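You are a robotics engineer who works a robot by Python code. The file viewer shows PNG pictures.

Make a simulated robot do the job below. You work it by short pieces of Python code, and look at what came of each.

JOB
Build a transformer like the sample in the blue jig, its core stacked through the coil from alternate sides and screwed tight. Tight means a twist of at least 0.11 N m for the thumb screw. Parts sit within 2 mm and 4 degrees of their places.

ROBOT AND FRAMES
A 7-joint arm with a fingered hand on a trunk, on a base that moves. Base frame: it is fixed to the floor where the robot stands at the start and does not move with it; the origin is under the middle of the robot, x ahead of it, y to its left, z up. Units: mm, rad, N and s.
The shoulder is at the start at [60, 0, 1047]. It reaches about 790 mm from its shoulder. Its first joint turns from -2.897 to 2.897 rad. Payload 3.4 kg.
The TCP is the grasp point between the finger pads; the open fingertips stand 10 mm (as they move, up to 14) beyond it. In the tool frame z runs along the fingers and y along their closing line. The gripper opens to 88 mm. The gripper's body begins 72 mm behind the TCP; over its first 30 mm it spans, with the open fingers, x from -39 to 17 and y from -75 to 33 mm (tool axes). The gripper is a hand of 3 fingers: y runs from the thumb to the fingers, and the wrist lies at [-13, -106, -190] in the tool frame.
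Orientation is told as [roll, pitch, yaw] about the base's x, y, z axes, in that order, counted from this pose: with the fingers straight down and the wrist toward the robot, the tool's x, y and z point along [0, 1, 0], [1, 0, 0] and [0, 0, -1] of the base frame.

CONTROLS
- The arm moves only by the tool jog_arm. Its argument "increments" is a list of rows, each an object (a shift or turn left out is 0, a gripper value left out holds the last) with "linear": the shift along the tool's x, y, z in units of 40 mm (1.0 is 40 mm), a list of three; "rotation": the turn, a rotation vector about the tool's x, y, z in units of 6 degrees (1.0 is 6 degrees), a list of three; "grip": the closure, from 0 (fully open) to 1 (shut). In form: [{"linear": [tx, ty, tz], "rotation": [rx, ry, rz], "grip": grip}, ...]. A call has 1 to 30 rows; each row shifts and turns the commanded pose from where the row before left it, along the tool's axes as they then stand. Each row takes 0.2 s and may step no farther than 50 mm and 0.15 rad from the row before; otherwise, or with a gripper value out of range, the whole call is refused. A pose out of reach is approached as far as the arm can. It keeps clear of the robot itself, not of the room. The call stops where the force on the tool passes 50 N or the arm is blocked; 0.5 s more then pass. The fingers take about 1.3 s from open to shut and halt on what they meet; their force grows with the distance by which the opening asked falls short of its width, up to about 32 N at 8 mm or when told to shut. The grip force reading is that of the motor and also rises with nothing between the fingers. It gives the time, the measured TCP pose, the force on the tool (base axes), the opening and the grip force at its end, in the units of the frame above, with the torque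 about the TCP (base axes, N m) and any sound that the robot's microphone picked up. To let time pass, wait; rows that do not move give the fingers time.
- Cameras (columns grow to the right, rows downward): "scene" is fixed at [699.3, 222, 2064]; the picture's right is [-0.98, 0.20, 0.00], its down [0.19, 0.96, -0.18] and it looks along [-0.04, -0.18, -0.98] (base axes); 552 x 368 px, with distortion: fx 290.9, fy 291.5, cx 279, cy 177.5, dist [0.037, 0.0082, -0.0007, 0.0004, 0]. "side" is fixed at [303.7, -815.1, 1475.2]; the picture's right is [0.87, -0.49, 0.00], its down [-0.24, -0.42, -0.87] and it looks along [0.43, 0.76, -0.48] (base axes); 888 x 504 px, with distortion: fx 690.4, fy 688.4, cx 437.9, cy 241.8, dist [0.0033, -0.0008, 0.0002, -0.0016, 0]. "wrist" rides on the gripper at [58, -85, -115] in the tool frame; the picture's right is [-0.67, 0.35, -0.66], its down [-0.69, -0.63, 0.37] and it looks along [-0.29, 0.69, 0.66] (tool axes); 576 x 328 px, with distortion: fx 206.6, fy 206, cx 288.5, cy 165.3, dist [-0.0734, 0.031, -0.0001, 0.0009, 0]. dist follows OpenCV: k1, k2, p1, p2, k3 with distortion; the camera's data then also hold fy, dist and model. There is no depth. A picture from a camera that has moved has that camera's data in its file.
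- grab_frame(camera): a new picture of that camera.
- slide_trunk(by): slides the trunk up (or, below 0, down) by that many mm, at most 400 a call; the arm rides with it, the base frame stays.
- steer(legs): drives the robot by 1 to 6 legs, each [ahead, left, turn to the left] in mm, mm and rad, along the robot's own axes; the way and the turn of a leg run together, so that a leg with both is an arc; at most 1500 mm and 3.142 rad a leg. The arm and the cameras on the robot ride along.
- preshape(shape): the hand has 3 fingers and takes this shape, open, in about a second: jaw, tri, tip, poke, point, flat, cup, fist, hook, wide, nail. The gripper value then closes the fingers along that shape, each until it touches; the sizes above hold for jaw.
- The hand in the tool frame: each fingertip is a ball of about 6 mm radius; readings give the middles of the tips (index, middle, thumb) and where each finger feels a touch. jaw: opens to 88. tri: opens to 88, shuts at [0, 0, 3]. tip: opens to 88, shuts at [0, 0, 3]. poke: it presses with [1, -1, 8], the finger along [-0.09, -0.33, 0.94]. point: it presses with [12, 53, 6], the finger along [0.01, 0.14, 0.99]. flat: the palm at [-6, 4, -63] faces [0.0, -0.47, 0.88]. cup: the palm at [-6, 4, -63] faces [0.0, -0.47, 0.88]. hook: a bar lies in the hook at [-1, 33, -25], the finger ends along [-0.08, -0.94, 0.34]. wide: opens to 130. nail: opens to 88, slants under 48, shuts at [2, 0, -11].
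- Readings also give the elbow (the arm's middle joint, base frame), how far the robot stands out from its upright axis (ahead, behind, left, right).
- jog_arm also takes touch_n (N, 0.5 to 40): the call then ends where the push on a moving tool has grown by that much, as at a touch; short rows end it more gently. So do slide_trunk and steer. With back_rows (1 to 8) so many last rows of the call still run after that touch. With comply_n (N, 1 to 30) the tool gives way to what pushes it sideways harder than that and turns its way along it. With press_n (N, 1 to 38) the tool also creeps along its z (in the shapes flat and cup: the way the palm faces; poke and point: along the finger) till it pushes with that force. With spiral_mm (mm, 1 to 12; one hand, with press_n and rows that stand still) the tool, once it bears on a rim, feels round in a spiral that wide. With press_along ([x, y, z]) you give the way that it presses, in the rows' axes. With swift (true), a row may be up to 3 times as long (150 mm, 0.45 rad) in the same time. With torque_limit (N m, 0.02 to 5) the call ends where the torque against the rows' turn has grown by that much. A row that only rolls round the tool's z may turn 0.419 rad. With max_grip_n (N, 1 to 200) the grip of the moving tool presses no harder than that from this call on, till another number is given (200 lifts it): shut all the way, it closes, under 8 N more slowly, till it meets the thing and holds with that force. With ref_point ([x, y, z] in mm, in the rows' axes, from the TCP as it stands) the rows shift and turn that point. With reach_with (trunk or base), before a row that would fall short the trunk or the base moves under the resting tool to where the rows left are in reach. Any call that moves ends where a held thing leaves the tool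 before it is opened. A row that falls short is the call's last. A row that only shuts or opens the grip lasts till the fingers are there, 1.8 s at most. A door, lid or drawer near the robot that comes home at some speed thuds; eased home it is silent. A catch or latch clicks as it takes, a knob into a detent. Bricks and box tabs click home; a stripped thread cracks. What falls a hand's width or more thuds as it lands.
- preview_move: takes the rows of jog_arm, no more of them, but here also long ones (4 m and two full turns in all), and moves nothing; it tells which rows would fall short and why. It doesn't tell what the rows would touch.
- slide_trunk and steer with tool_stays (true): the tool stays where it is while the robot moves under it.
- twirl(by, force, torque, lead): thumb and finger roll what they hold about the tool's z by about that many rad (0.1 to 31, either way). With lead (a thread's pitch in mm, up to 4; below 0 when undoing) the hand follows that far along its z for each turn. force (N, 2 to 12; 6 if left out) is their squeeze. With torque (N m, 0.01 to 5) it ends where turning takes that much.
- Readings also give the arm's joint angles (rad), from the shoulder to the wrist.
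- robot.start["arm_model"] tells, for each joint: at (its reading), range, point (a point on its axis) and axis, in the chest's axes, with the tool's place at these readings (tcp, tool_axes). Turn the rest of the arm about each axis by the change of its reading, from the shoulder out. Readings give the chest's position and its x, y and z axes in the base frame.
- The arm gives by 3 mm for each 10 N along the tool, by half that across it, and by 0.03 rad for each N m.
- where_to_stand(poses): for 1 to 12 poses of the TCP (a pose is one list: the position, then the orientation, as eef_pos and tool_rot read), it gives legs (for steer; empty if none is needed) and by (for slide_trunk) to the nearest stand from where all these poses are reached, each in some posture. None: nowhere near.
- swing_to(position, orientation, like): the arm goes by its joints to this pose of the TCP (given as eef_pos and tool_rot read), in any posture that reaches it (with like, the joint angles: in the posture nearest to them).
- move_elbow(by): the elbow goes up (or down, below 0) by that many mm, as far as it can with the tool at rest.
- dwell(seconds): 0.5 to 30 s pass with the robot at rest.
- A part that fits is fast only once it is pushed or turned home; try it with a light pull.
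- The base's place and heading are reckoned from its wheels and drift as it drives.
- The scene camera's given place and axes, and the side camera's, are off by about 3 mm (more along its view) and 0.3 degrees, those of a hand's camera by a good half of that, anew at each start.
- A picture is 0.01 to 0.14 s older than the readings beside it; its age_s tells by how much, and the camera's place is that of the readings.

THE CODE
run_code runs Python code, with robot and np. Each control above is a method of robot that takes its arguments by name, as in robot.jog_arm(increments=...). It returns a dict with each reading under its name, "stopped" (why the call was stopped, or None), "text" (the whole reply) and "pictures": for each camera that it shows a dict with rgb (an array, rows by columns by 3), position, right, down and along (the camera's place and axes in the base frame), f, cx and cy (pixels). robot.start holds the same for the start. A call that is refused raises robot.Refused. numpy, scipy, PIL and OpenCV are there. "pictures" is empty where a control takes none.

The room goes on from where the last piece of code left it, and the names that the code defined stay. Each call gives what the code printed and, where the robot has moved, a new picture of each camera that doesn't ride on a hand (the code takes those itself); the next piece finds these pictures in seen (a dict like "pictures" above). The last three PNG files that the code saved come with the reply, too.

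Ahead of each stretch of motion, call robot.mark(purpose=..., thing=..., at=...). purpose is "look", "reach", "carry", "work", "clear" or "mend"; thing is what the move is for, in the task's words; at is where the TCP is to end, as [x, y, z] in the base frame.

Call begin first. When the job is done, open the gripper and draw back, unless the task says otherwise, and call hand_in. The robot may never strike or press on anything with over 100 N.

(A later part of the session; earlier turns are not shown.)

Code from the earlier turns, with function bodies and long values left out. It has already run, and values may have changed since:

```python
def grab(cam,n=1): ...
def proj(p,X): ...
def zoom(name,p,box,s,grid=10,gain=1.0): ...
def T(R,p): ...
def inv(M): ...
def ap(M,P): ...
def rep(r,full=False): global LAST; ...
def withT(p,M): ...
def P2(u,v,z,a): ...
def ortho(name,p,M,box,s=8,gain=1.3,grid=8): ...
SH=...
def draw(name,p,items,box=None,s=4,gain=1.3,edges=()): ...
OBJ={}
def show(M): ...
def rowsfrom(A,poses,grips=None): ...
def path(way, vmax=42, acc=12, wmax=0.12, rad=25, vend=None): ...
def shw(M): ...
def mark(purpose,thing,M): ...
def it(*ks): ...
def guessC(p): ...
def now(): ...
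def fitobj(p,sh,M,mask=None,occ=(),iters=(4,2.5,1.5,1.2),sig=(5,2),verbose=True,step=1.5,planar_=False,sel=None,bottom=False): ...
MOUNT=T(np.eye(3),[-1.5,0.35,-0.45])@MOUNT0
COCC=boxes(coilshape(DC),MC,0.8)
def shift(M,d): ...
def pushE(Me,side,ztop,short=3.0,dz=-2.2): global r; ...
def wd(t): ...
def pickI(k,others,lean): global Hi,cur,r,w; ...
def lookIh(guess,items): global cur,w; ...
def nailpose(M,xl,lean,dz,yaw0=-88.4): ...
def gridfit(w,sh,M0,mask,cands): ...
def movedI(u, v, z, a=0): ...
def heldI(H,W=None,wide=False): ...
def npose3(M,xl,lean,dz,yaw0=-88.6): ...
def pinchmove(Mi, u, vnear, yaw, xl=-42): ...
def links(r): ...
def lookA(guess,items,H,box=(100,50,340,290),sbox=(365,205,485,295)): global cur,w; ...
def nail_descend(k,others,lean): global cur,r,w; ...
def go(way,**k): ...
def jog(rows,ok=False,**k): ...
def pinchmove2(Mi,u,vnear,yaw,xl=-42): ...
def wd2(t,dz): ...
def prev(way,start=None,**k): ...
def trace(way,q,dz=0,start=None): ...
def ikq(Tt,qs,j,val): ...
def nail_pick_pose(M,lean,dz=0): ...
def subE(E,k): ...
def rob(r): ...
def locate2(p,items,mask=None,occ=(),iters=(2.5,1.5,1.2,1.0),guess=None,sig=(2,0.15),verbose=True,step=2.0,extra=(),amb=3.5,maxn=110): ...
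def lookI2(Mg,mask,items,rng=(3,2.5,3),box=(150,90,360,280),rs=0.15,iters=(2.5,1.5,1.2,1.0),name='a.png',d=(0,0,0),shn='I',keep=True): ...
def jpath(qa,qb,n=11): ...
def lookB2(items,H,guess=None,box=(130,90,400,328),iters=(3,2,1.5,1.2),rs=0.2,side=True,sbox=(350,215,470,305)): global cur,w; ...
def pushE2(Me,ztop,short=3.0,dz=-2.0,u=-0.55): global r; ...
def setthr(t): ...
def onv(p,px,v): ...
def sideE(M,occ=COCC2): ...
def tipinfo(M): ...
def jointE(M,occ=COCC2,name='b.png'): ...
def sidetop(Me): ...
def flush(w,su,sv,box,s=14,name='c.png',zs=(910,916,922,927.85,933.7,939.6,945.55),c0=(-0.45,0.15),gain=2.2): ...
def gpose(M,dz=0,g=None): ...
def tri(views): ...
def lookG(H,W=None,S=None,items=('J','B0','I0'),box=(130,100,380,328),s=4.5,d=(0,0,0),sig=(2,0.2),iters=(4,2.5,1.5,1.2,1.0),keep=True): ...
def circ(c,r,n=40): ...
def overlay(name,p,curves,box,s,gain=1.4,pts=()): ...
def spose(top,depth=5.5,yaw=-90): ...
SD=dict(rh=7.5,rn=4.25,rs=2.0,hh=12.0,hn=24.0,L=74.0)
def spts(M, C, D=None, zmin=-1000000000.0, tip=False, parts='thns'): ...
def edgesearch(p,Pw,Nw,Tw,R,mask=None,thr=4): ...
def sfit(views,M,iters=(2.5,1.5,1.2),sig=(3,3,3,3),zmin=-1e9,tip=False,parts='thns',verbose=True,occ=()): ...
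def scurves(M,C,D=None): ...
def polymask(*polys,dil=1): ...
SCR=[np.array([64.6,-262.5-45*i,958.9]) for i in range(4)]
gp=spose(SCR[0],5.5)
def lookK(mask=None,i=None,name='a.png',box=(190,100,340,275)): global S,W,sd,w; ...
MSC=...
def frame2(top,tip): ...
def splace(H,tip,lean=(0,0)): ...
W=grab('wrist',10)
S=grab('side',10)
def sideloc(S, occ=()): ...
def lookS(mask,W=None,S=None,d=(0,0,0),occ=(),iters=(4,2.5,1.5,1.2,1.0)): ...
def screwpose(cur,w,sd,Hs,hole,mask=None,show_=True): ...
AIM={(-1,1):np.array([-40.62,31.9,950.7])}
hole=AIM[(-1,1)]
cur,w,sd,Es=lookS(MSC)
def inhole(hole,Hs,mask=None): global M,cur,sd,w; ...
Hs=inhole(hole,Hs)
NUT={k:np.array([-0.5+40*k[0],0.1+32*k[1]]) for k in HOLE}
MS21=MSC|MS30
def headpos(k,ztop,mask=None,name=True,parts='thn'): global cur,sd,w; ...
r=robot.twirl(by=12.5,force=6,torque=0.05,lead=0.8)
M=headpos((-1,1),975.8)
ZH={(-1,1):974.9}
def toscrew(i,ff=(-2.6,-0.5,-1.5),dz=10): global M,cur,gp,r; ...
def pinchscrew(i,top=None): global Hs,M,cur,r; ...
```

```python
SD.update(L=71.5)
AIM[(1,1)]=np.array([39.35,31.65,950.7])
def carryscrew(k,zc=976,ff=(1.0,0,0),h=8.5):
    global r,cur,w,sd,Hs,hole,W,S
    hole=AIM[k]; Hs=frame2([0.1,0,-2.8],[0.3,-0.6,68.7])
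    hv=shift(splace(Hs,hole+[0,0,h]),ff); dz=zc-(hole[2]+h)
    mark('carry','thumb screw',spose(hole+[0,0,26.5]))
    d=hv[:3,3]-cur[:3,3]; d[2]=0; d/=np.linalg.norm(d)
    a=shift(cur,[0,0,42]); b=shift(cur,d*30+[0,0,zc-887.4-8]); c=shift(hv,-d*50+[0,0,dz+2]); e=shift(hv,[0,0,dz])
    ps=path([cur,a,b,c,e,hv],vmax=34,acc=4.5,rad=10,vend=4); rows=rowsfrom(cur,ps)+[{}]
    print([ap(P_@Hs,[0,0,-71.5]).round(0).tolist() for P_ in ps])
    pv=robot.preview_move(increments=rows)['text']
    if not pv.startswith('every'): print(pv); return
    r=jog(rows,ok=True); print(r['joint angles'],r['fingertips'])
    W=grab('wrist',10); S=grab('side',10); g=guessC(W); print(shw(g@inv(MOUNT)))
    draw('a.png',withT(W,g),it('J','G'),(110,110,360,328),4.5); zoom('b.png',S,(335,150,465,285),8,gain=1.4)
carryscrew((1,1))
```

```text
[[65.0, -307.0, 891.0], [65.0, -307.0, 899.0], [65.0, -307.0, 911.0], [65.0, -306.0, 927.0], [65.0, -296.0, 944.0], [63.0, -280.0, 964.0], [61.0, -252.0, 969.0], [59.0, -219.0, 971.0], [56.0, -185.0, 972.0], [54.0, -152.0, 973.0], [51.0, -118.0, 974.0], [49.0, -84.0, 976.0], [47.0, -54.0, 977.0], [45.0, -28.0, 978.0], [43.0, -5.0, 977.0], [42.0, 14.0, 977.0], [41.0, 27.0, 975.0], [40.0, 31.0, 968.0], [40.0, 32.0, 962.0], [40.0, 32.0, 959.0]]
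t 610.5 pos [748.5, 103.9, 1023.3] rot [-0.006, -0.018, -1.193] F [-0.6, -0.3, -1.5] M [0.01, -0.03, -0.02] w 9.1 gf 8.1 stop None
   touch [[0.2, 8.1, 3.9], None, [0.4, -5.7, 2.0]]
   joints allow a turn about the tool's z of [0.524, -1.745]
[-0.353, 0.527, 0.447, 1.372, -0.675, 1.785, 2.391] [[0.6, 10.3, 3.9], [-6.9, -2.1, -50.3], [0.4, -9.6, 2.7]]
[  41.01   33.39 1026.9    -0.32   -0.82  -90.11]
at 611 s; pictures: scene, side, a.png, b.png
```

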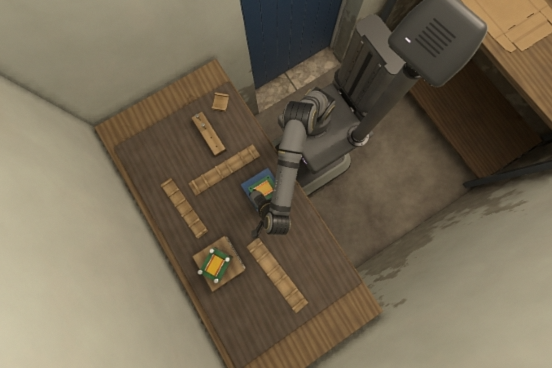

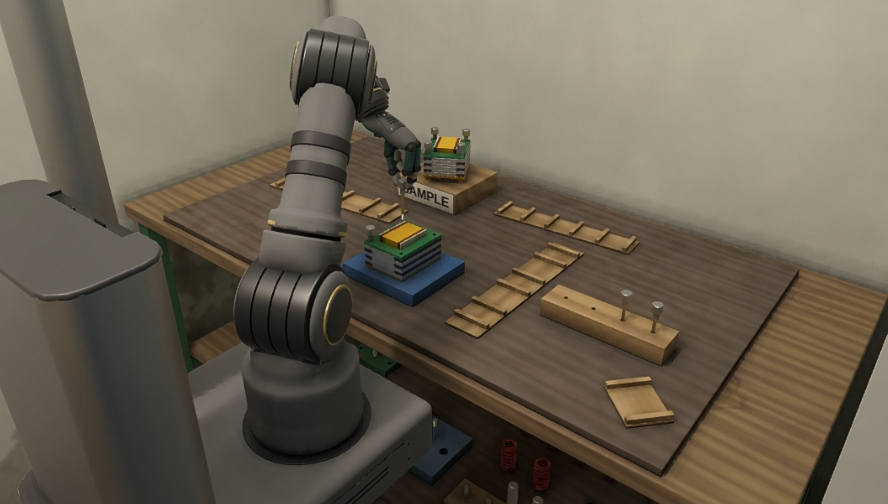

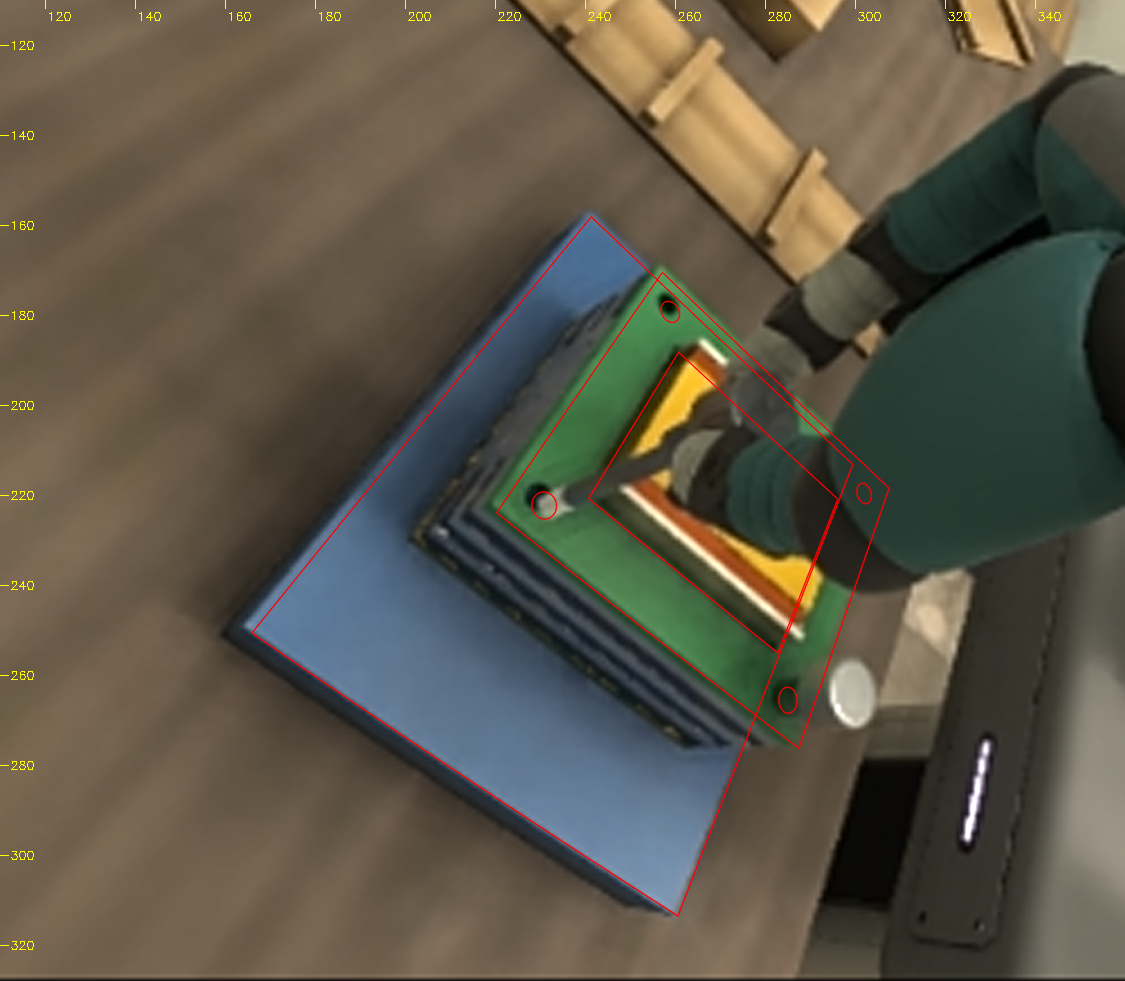

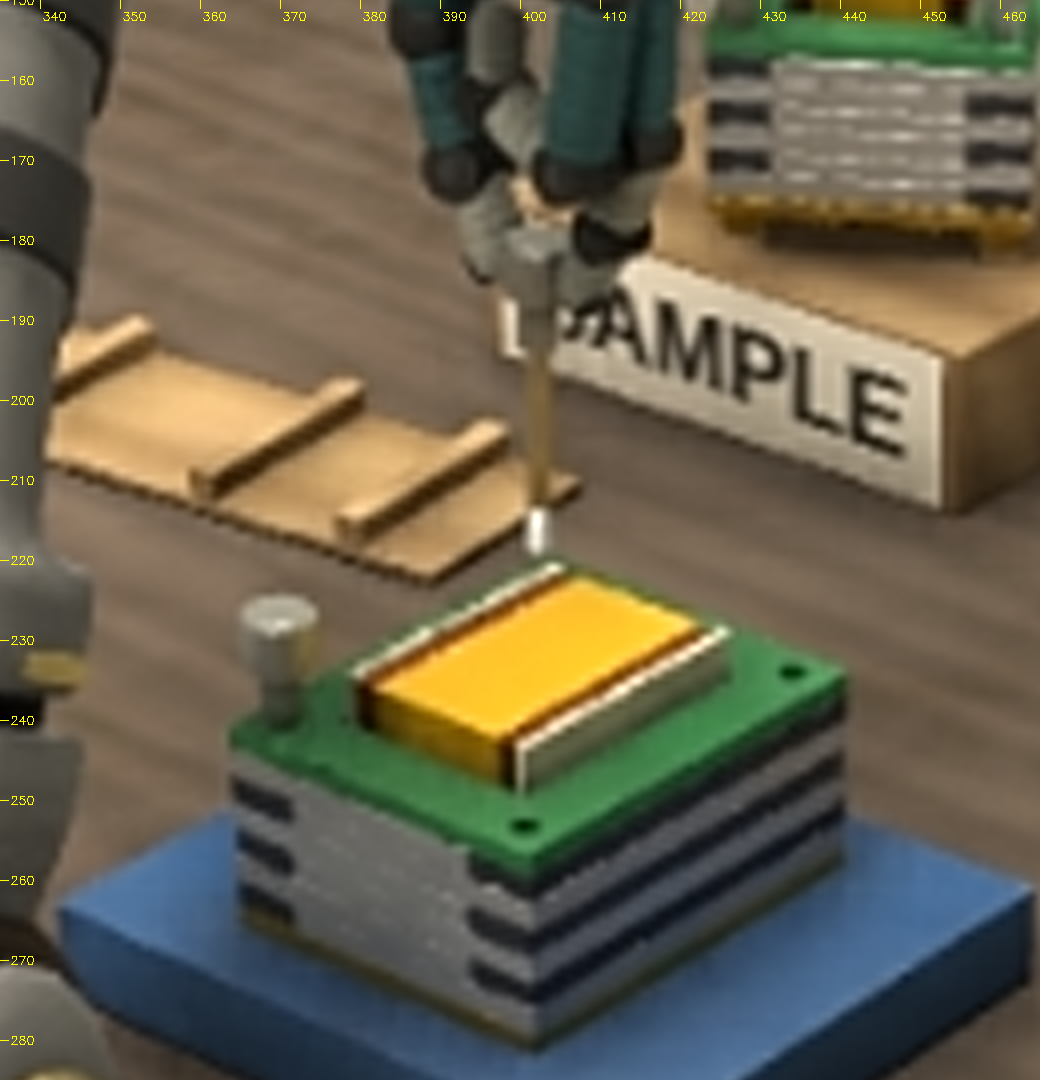

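```python
def socc(*ks): return [(P2(*NUT[k],ZH[k],0),(-9,9,-9,9,-25,1)) for k in ks]
cur,w,sd,Es=lookS(MSC,W,S,d=(-1.5,0,0),occ=socc((-1,1)))
Mg2,_=fitobj(w,SH['G'],OBJ['G'][1],MSC,occ=COCC+socc((-1,1)),planar_=True,iters=(1.2,1)); print(show(Mg2))
Hs=screwpose(cur,w,sd,Hs,hole); Hs=screwpose(cur,w,sd,Hs,hole); print(show(Hs))
draw('c.png',w,it('J','G'),(150,150,320,320),6,edges=Es)
```

```text
locate2 [(166, 0.06), (123, 0.1)] bias [ 0.01 -0.  ] dpos [-1.16 -0.23 -2.1 ] drot [-0.   -0.    0.14]
tcp [  38.56   33.02 1024.81   -0.31   -0.83  -89.98]
side shift 0.27 -0.05 280
fit n 176 mad 0.078 bias [-0.05 -0.02] sd [   0.05    0.06 1000.    570.    570.      0.09]
[ -0.62  -0.27 950.7    0.     0.    -0.26]
 sfit {'e': (5, 0.07), 'n': (4, 0.18), 's': (54, 0.17), 't': (9, 0.19)} sfit {'e': (4, 0.54), 'n': (10, 0.22), 's': (43, -0.11), 't': (19, -0.03)} sd [0.15 0.18 0.18 0.22 0.17]
top [  38.76   33.04 1027.75] tip [ 38.37  34.42 956.26] hole [ 39.35  31.65 950.7 ] off [-0.98  2.77  5.56] top in tool [ 0.19  0.02 -2.94]
 sfit {'e': (5, -0.1), 'n': (4, 0.03), 's': (54, 0.14), 't': (10, 0.04)} sfit {'e': (3, -0.44), 'n': (10, 0.22), 's': (47, -0.1), 't': (17, -0.35)} sd [0.16 0.21 0.19 0.24 0.18]
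top [  39.13   33.31 1028.34] tip [ 38.6   34.87 956.85] hole [ 39.35  31.65 950.7 ] off [-0.75  3.22  6.15] top in tool [ 0.55 -0.24 -3.54]
[   0.55   -0.24   -3.54 -177.92   -0.11   -0.  ]
at 611 s; pictures: a.png, b.png, c.png
```

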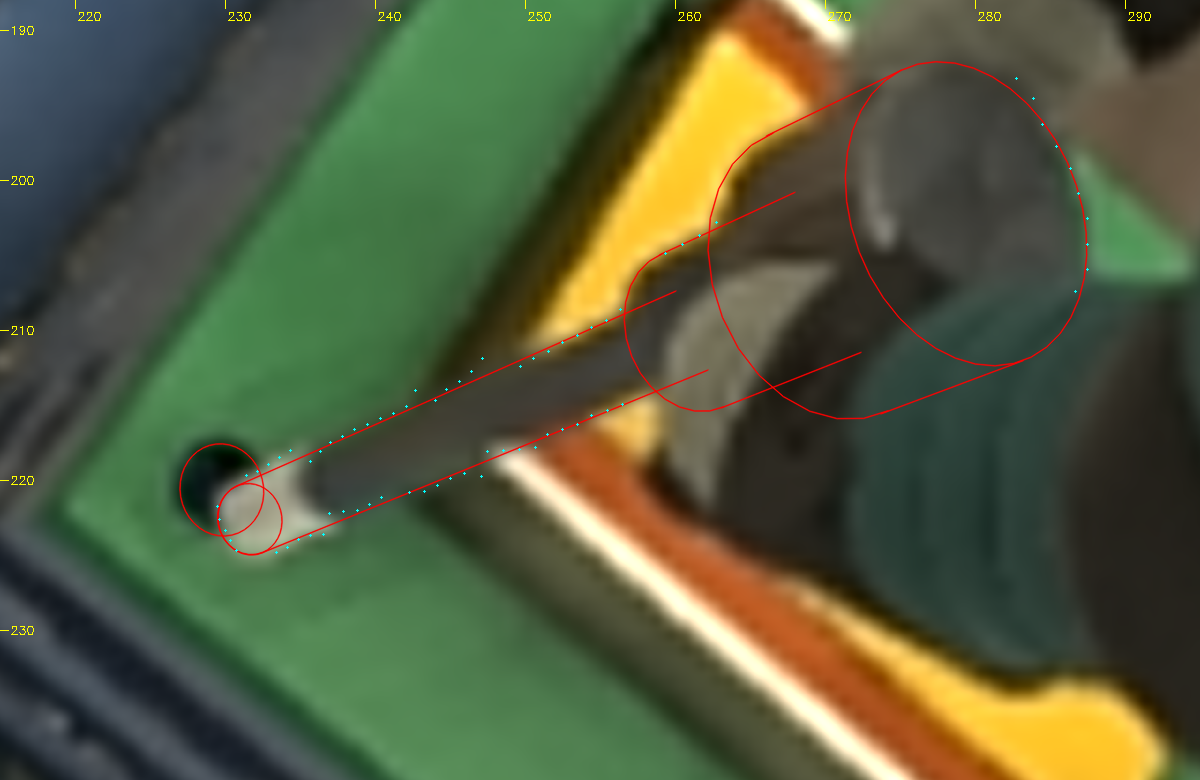

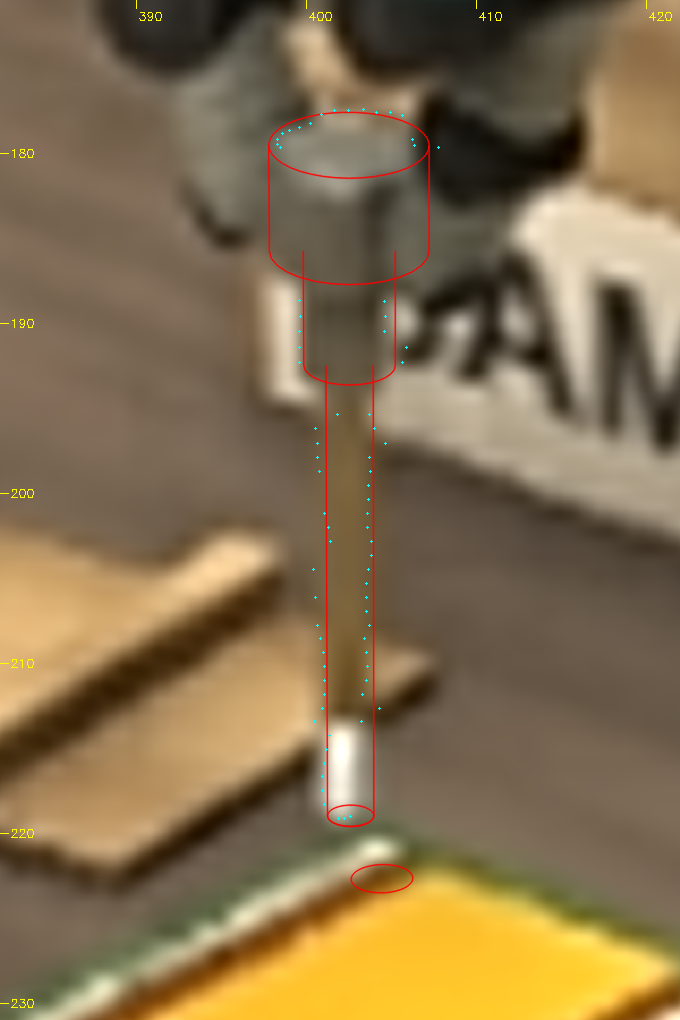

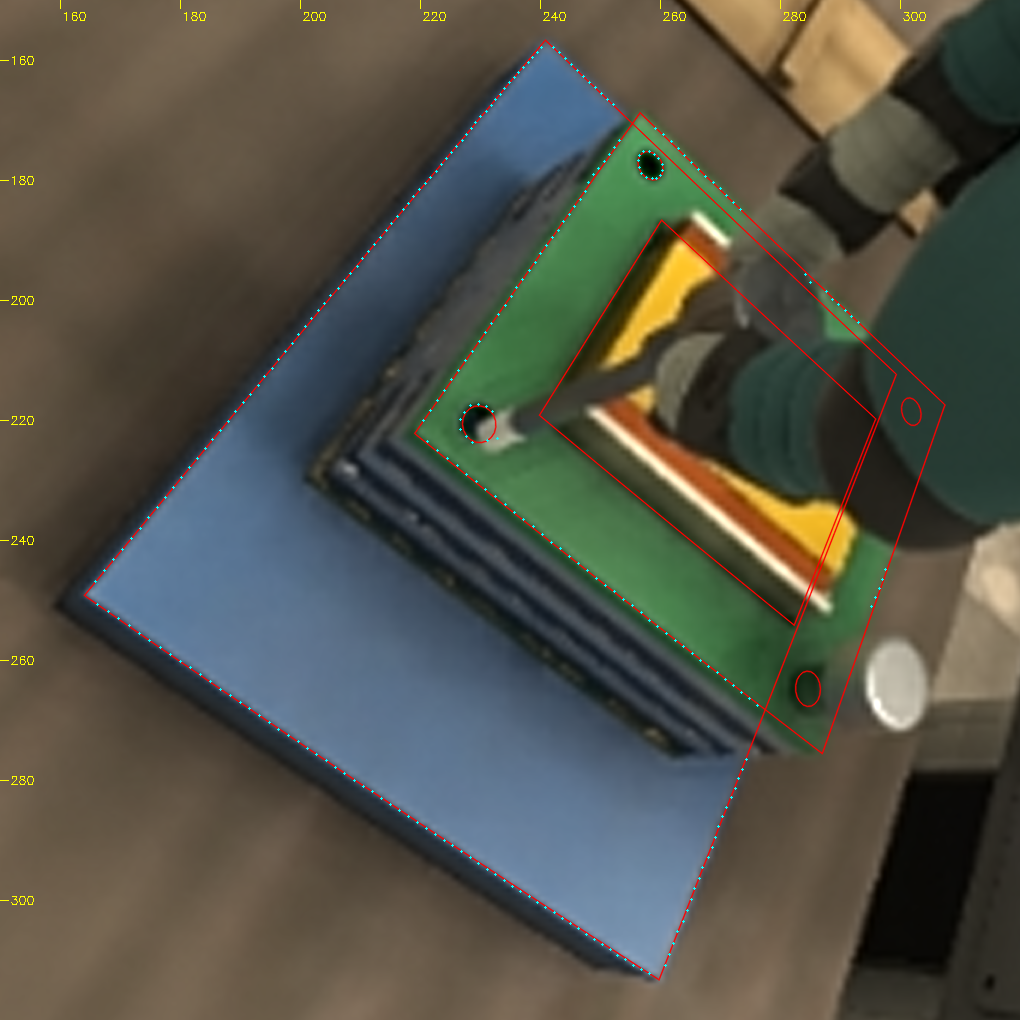

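```python
OBJ['G']=('G',P2(-0.65,-0.27,950.7,-0.22))
AIM[(1,1)]=np.array([39.45,31.6,950.7]); hole=AIM[(1,1)]
def axis(k):
    n=np.array([-0.47+40*k[0],0.2+32*k[1],907]); z=AIM[k]-n; return z/np.linalg.norm(z)
def onaxis(k,Hs,h):
    z=axis(k); tip=AIM[k]+z*h; return frame2(tip+z*SD['L'],tip)@inv(Hs)
Hs=inv(cur)@frame2([38.95,33.2,1028.05],[38.5,34.7,956.55])
t1=onaxis((1,1),Hs,1.8); print(shw(t1))
r=jog(rowsfrom(cur,path([cur,t1],acc=1.5))+[{},{}],ok=True)
cur,w,sd,Es=lookS(MSC,occ=socc((-1,1))); Hs=screwpose(cur,w,sd,Hs,hole)
```

```text
[  38.95   30.39 1020.75    0.15   -1.24  -89.99]
t 611.8 pos [749.5, 99.7, 1020.9] rot [0.0, -0.023, -1.191] F [0.1, -0.7, 0.1] M [0.01, -0.01, 0.03] w 9.1 gf 7.8 stop None
   mean force [-0.16, 0.16, 0.32]
   touch [[-0.2, 7.7, 4.0], None, [0.5, -6.2, 1.7]]
   joints allow a turn about the tool's z of [0.698, -1.745]
locate2 [(165, 0.06), (126, 0.1)] bias [-0.02 -0.01] dpos [-0.19  0.99  0.28] drot [-0.02 -0.05 -0.02]
tcp [  38.55   29.95 1021.06    0.09   -1.14  -89.93]
side shift 0.35 -0.09 282
 sfit {'e': (5, -0.19), 'n': (4, 0.0), 's': (54, 0.2), 't': (10, 0.1)} sfit {'e': (5, -0.47), 'n': (10, 0.04), 's': (40, 0.11), 't': (15, -0.26)} sd [0.14 0.18 0.15 0.23 0.17]
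top [  39.11   30.17 1024.49] tip [ 38.95  31.48 953.  ] hole [ 39.45  31.6  950.7 ] off [-0.5  -0.12  2.3 ] top in tool [ 0.57 -0.15 -3.43]
at 612 s; pictures: scene, side, a.png, b.png
```

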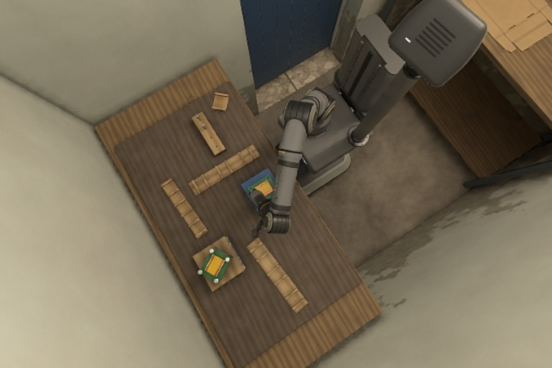

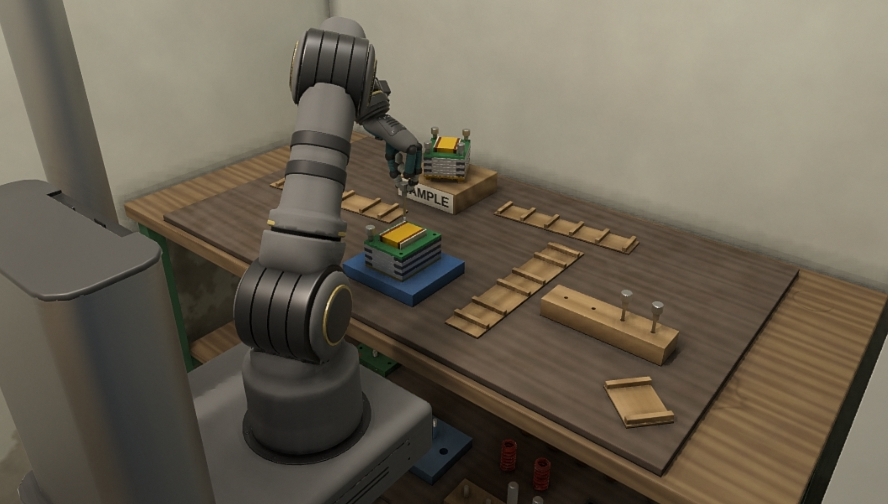

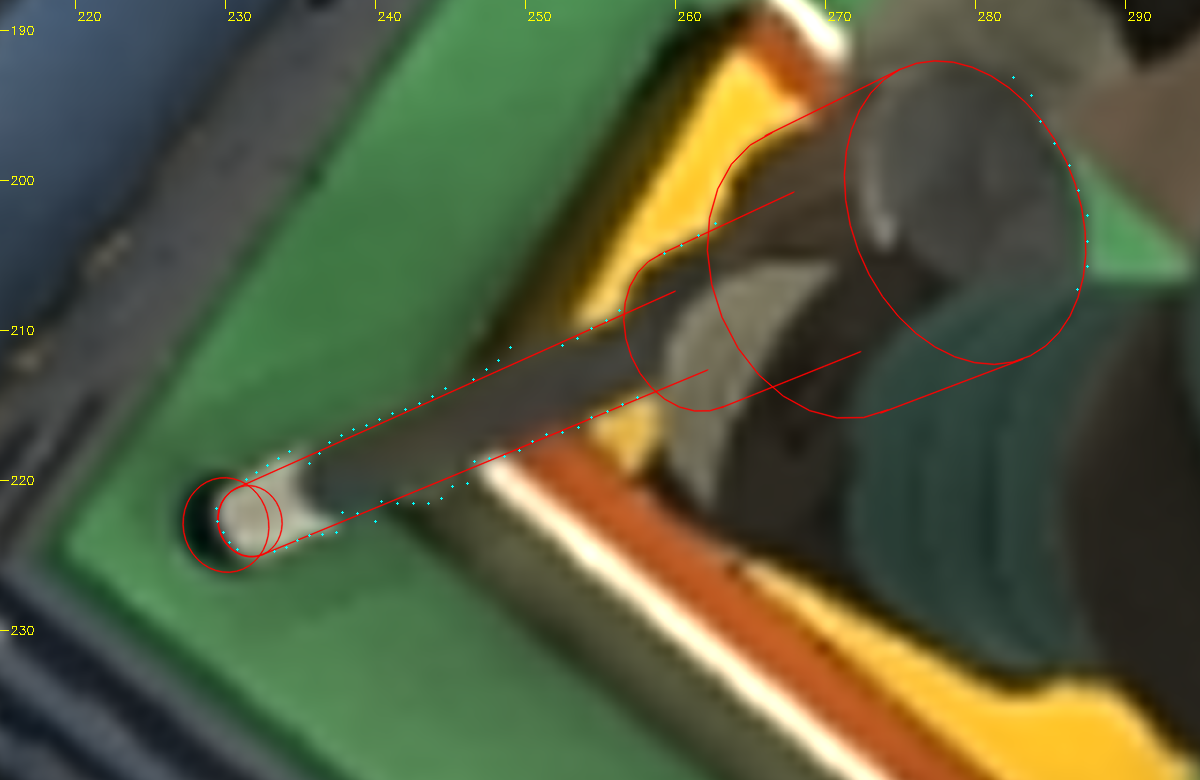

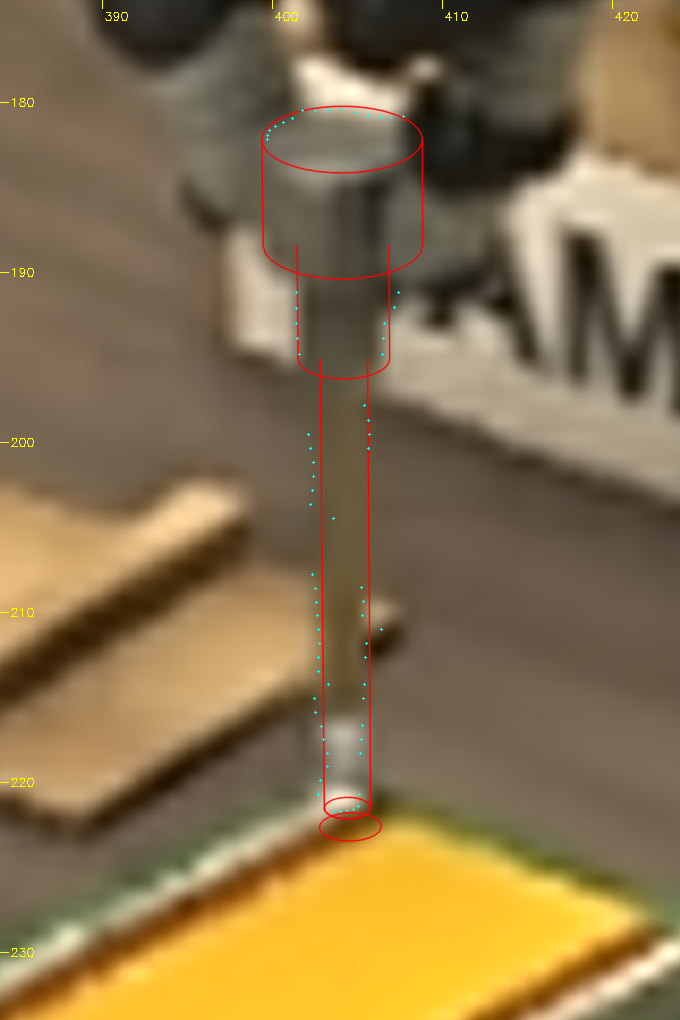

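```python
def feed(k,corr,dist,touch=2.5,first=(1,1.2,1.5,2,2,2.5)):
    global r
    t1=shift(cur,corr); z=axis(k); st=list(first)
    while sum(st)<dist-5: st.append(min(3,dist-5-sum(st)+0.01))
    st+=[1.5,1.3,1.2,1,1]
    ps=[t1]+[shift(t1,-z*d) for d in np.cumsum(st)]
    r=jog(rowsfrom(cur,ps)+[{}],ok=True,touch_n=touch)
def inhole(hole,Hs,mask=None,occ=()):
    global cur,w,sd,M
    mask=MSC if mask is None else mask
    cur,w,sd,Es=lookS(mask,occ=occ)
    M,E2=sfit([(w,mask,1),(sd,None,0.8)],cur@Hs,parts='tns',iters=(2.5,1.5,1.2),sig=(0.6,0.6,1.0,2),zmin=953,occ=COCC)
    k=(M[2,3]-950.7); print(show(M),'at frame',ap(M,[0,0,-k])-hole,'tip',ap(M,[0,0,-SD['L']]),'in tool',show(inv(cur)@M))
    gh=[circ(hole,3)]; a=proj(sd,hole)[0]
    overlay('a.png',w,scurves(M,w['position'])+gh,(215,188,295,240),15,pts=E2[0]['m']); overlay('b.png',sd,scurves(M,sd['position'])+gh,(int(a[0])-30,int(a[1])-45,int(a[0])+30,int(a[1])+35),12,pts=E2[1]['m'])
    return inv(cur)@M
feed((1,1),[0.35,0.1,-0.3],48.5)
Hs=inhole(hole,Hs,occ=socc((-1,1)))
```

```text
t 615.8 pos [748.4, 101.4, 984.2] rot [0.002, -0.023, -1.191] F [0.6, 0.0, 2.0] M [0.01, -0.02, -0.02] w 8.7 gf 8.0 stop stopped in row 17: the force on the tool changed by as much as was asked; the commanded pose now lies on the row's line, as far along as the tool got
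   touch [[-0.5, 6.6, 3.2], None, [-0.5, -7.7, 2.5]]
   joints allow a turn about the tool's z of [0.873, -1.745]
   stopped in row 17 the force on the tool changed by as much as was asked; the commanded pose now lies on the row's line, as far along as the tool got
locate2 [(168, 0.05), (108, 0.11)] bias [-0.02  0.  ] dpos [ 0.83 -0.74  0.93] drot [-0.05  0.01  0.11]
tcp [ 38.81  30.51 985.27   0.15  -1.11 -89.93]
side shift 0.34 -0.05 280
 sfit {'n': (4, -0.2), 's': (11, 0.15), 't': (10, 0.13)} sfit {'n': (9, 0.18), 's': (11, -0.21), 't': (13, -0.12)} sd [0.31 0.3  0.2  1.29 1.1 ]
[ 38.57  30.71 988.55   2.25  -1.36   0.03] at frame [0.01 0.6  0.04] tip [ 40.26  33.52 917.13] in tool [  -0.23   -0.14   -3.29 -176.64    1.21    0.07]
at 616 s; pictures: scene, side, a.png, b.png
```

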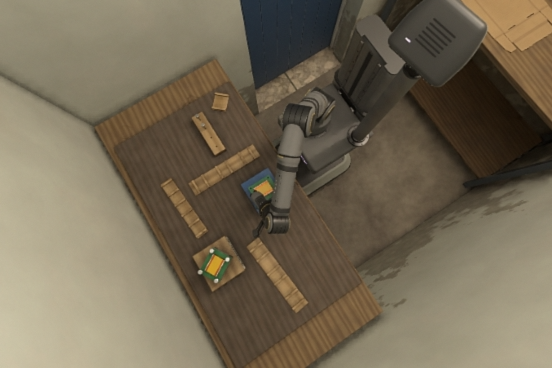

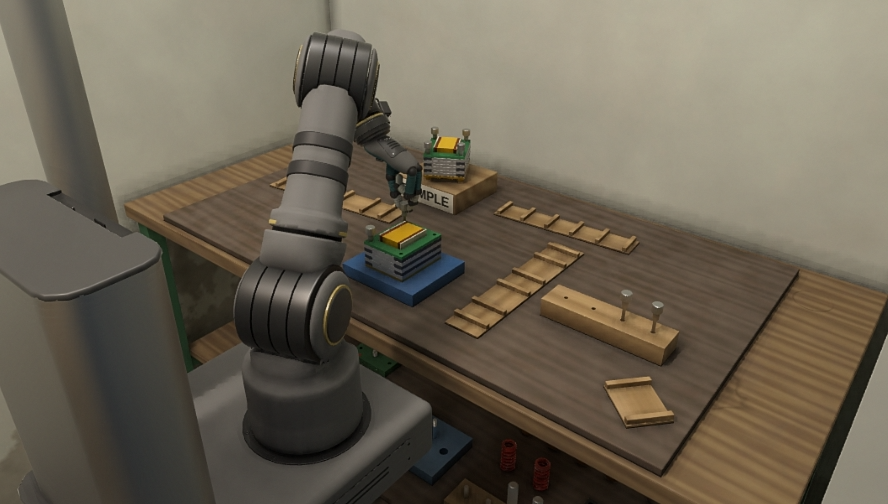

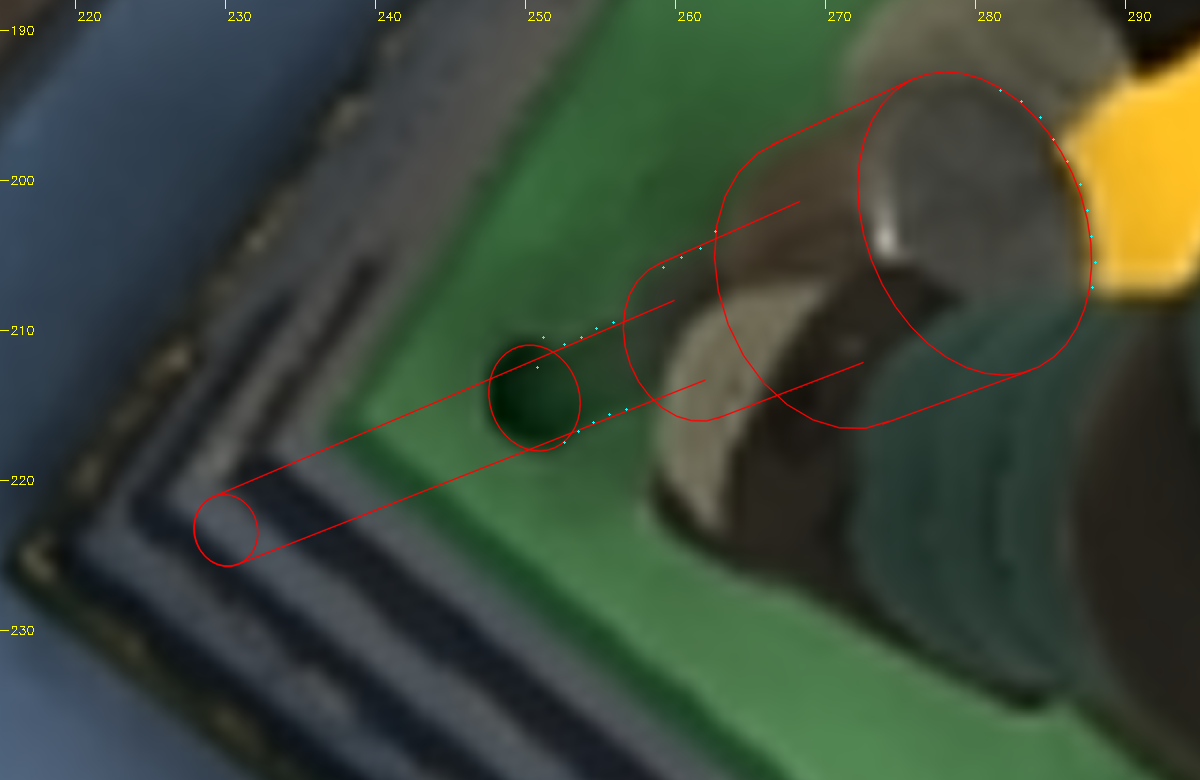

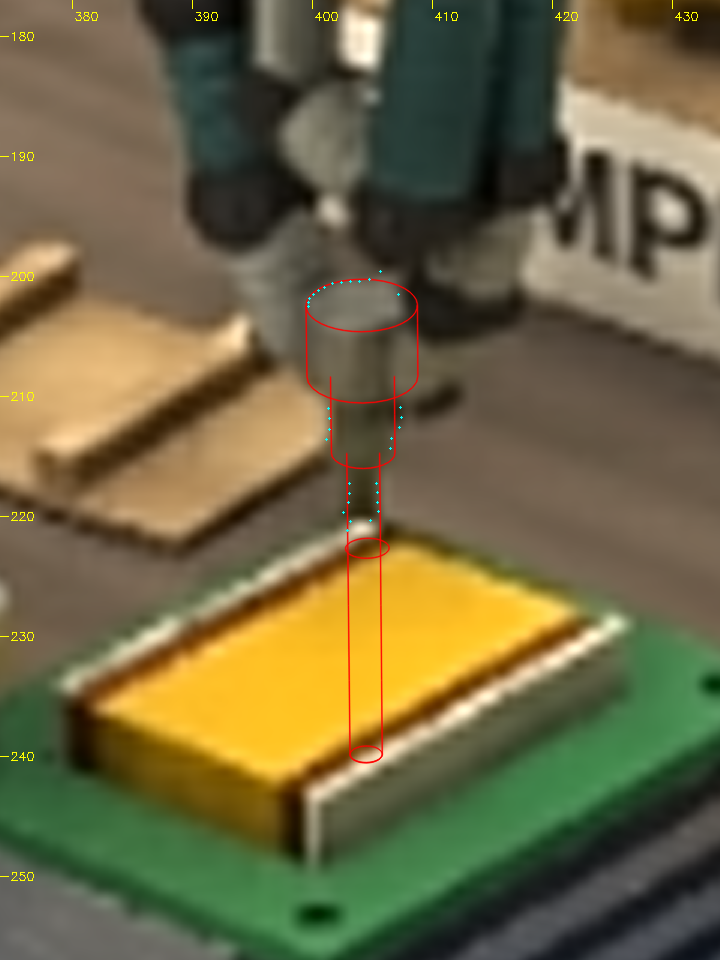

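```python
flush(w,1,1,(208,180,280,255),s=15,name='a.png',zs=(910,916,922,927.85,933.7,939.6,945.55,950.7),gain=2.6)
Mv=T(np.array([[-1,0,0],[0,0,1],[0,1,0.]]),[0,40.15,0]); ortho('b.png',w,Mv,(-55,900,20,955),s=16,gain=2.6,grid=4)
Mu=T(np.array([[0,0,1],[1,0,0],[0,1,0.]]),[47.55,0,0]); ortho('c.png',w,Mu,(-45,900,48,955),s=13,gain=2.6,grid=4)
```

```text
at 616 s; pictures: a.png, b.png, c.png
```

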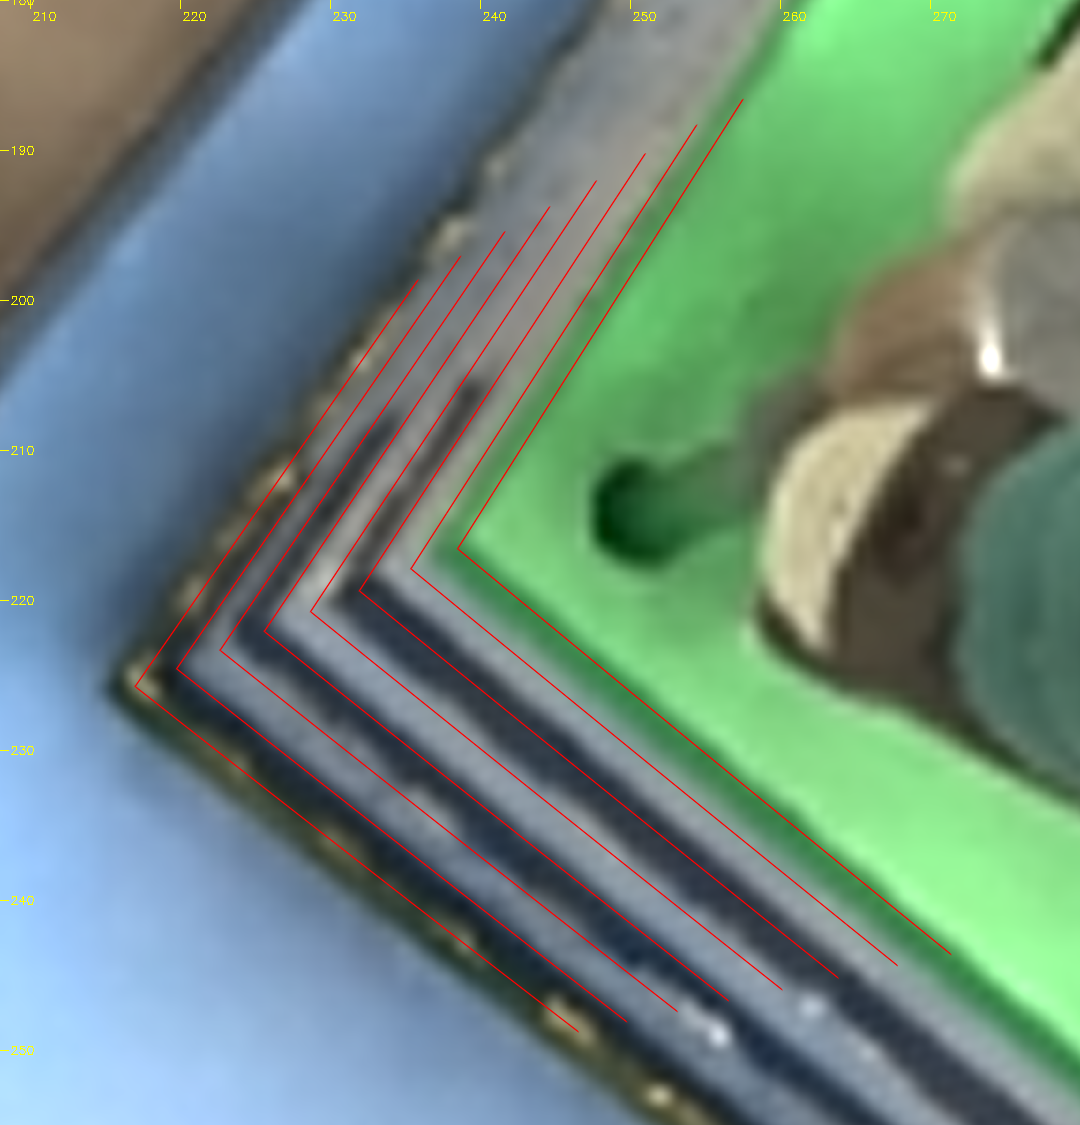

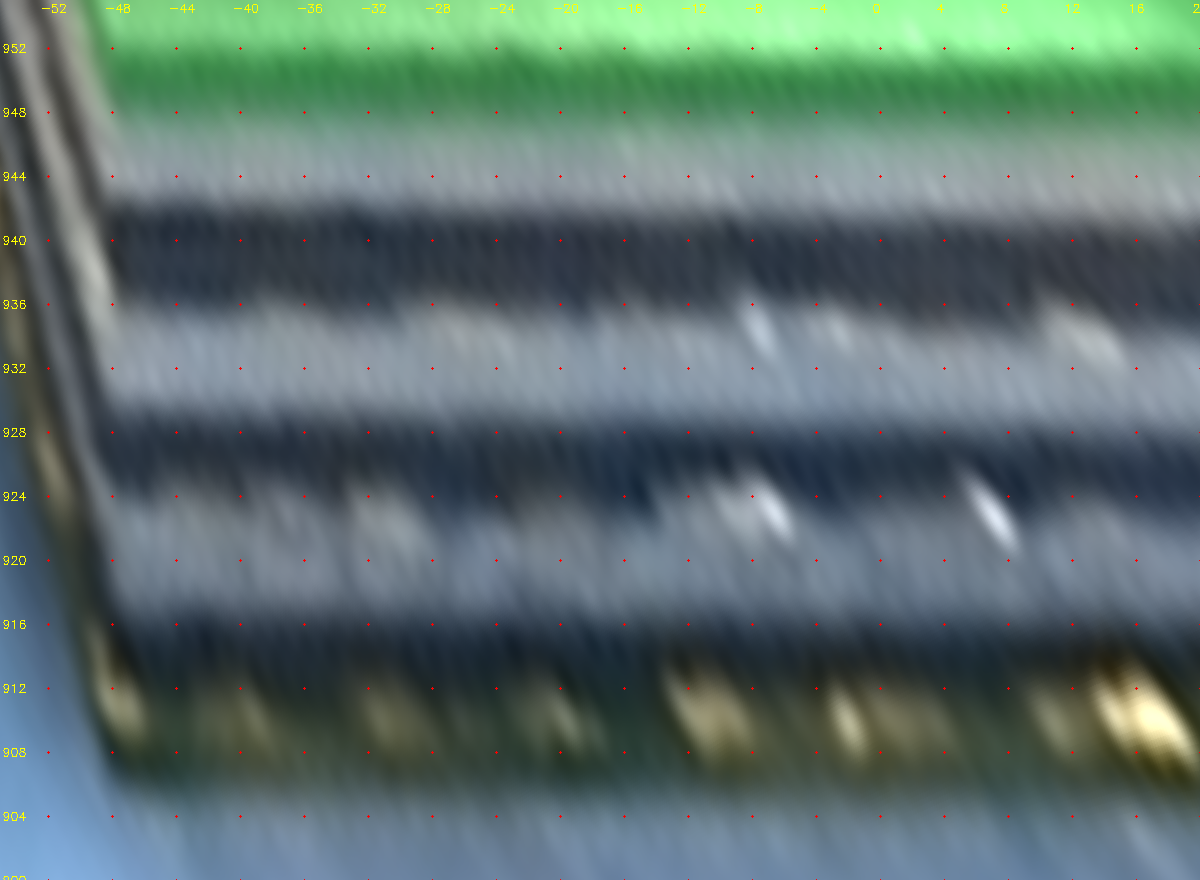

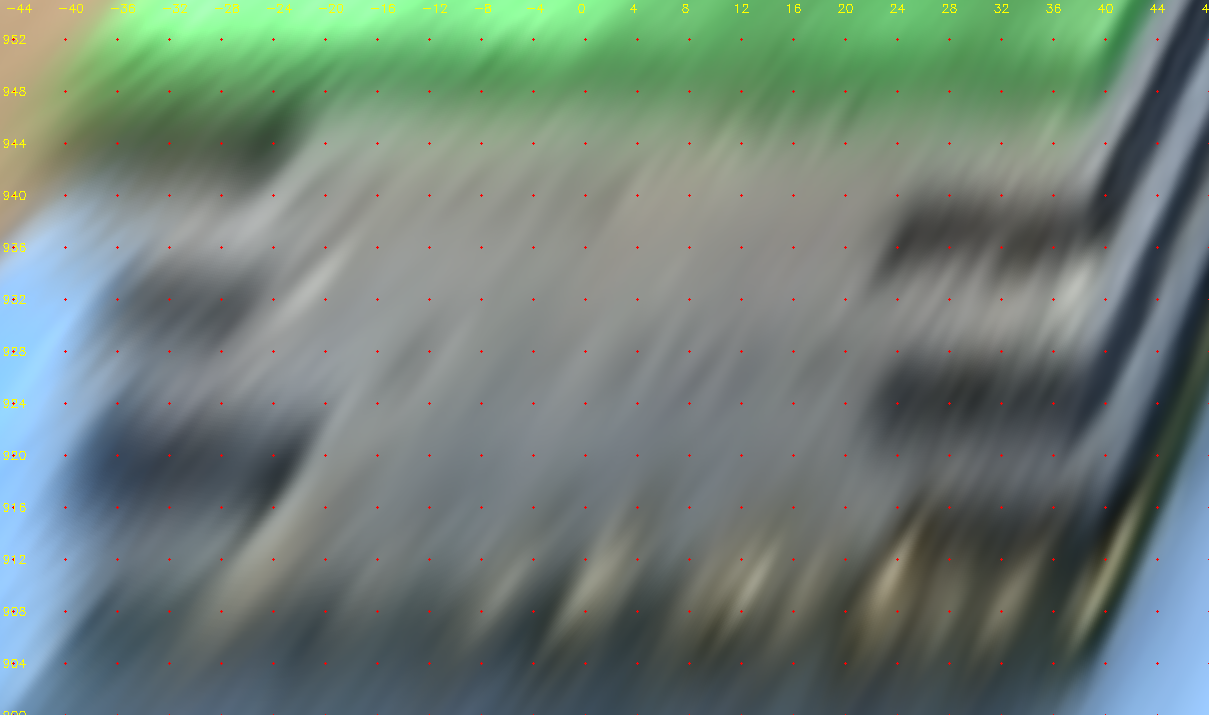

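```python
def plumb(k,Hs,tipxy,topxy,lift=0.6,dist=13.5,frac=1.0):
    global r
    zt=ap(cur@Hs,[0,0,-SD['L']])[2]+lift
    t1=frame2([*topxy,zt+SD['L']],np.array([*tipxy,zt]))@inv(Hs); print(shw(cur),shw(t1))
    st=[1,1,1.2]
    while sum(st)<dist-4.4: st.append(1.5)
    st+=[1.2,1.2,1,1]
    ps=path([cur,t1],acc=1.5)+[t1]+[shift(t1,[0,0,-d]) for d in np.cumsum(st)]
    r=jog(rowsfrom(cur,ps)+[{}],ok=True,touch_n=2.5)
Hs=inv(cur)@frame2([38.65,30.7,988.5],[40.0,33.0,917.05])
plumb((1,1),Hs,(39.3,31.9),(39.45,31.55))
Hs=inhole(hole,Hs,occ=socc((-1,1)))
```

```text
[ 38.81  30.51 985.27   0.15  -1.11 -89.93] [ 39.54  31.27 985.92  -1.06  -2.67 -89.87]
t 619.9 pos [750.2, 100.9, 972.4] rot [-0.016, -0.05, -1.192] F [0.5, -0.4, 0.8] M [0.01, 0.01, -0.02] w 7.6 gf 7.9 stop stopped in row 18: the force on the tool changed by as much as was asked; the commanded pose now lies on the row's line, as far along as the tool got
   touch [[-0.4, 6.9, 2.9], None, [-0.1, -7.7, 2.7]]
   joints allow a turn about the tool's z of [0.873, -1.745]
   stopped in row 18 the force on the tool changed by as much as was asked; the commanded pose now lies on the row's line, as far along as the tool got
locate2 [(169, 0.06), (89, 0.11)] bias [0.02 0.  ] dpos [-0.1   0.42  0.57] drot [ 0.01 -0.06 -0.03]
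tcp [ 40.    31.56 974.77  -0.88  -2.71 -89.91]
side shift 0.28 -0.09 278
 sfit {'n': (4, -0.76), 't': (10, -0.59)} sfit {'n': (7, -0.46), 't': (14, -0.29)} sd [0.39 0.36 0.34 1.61 1.84]
[ 39.97  31.7  977.45   0.88   4.     0.01] at frame [-1.35  0.51  0.07] tip [ 34.98  32.8  906.13] in tool [  -0.07   -0.02   -2.68 -176.41   -3.13   -0.12]
at 620 s; pictures: scene, side, a.png, b.png
```

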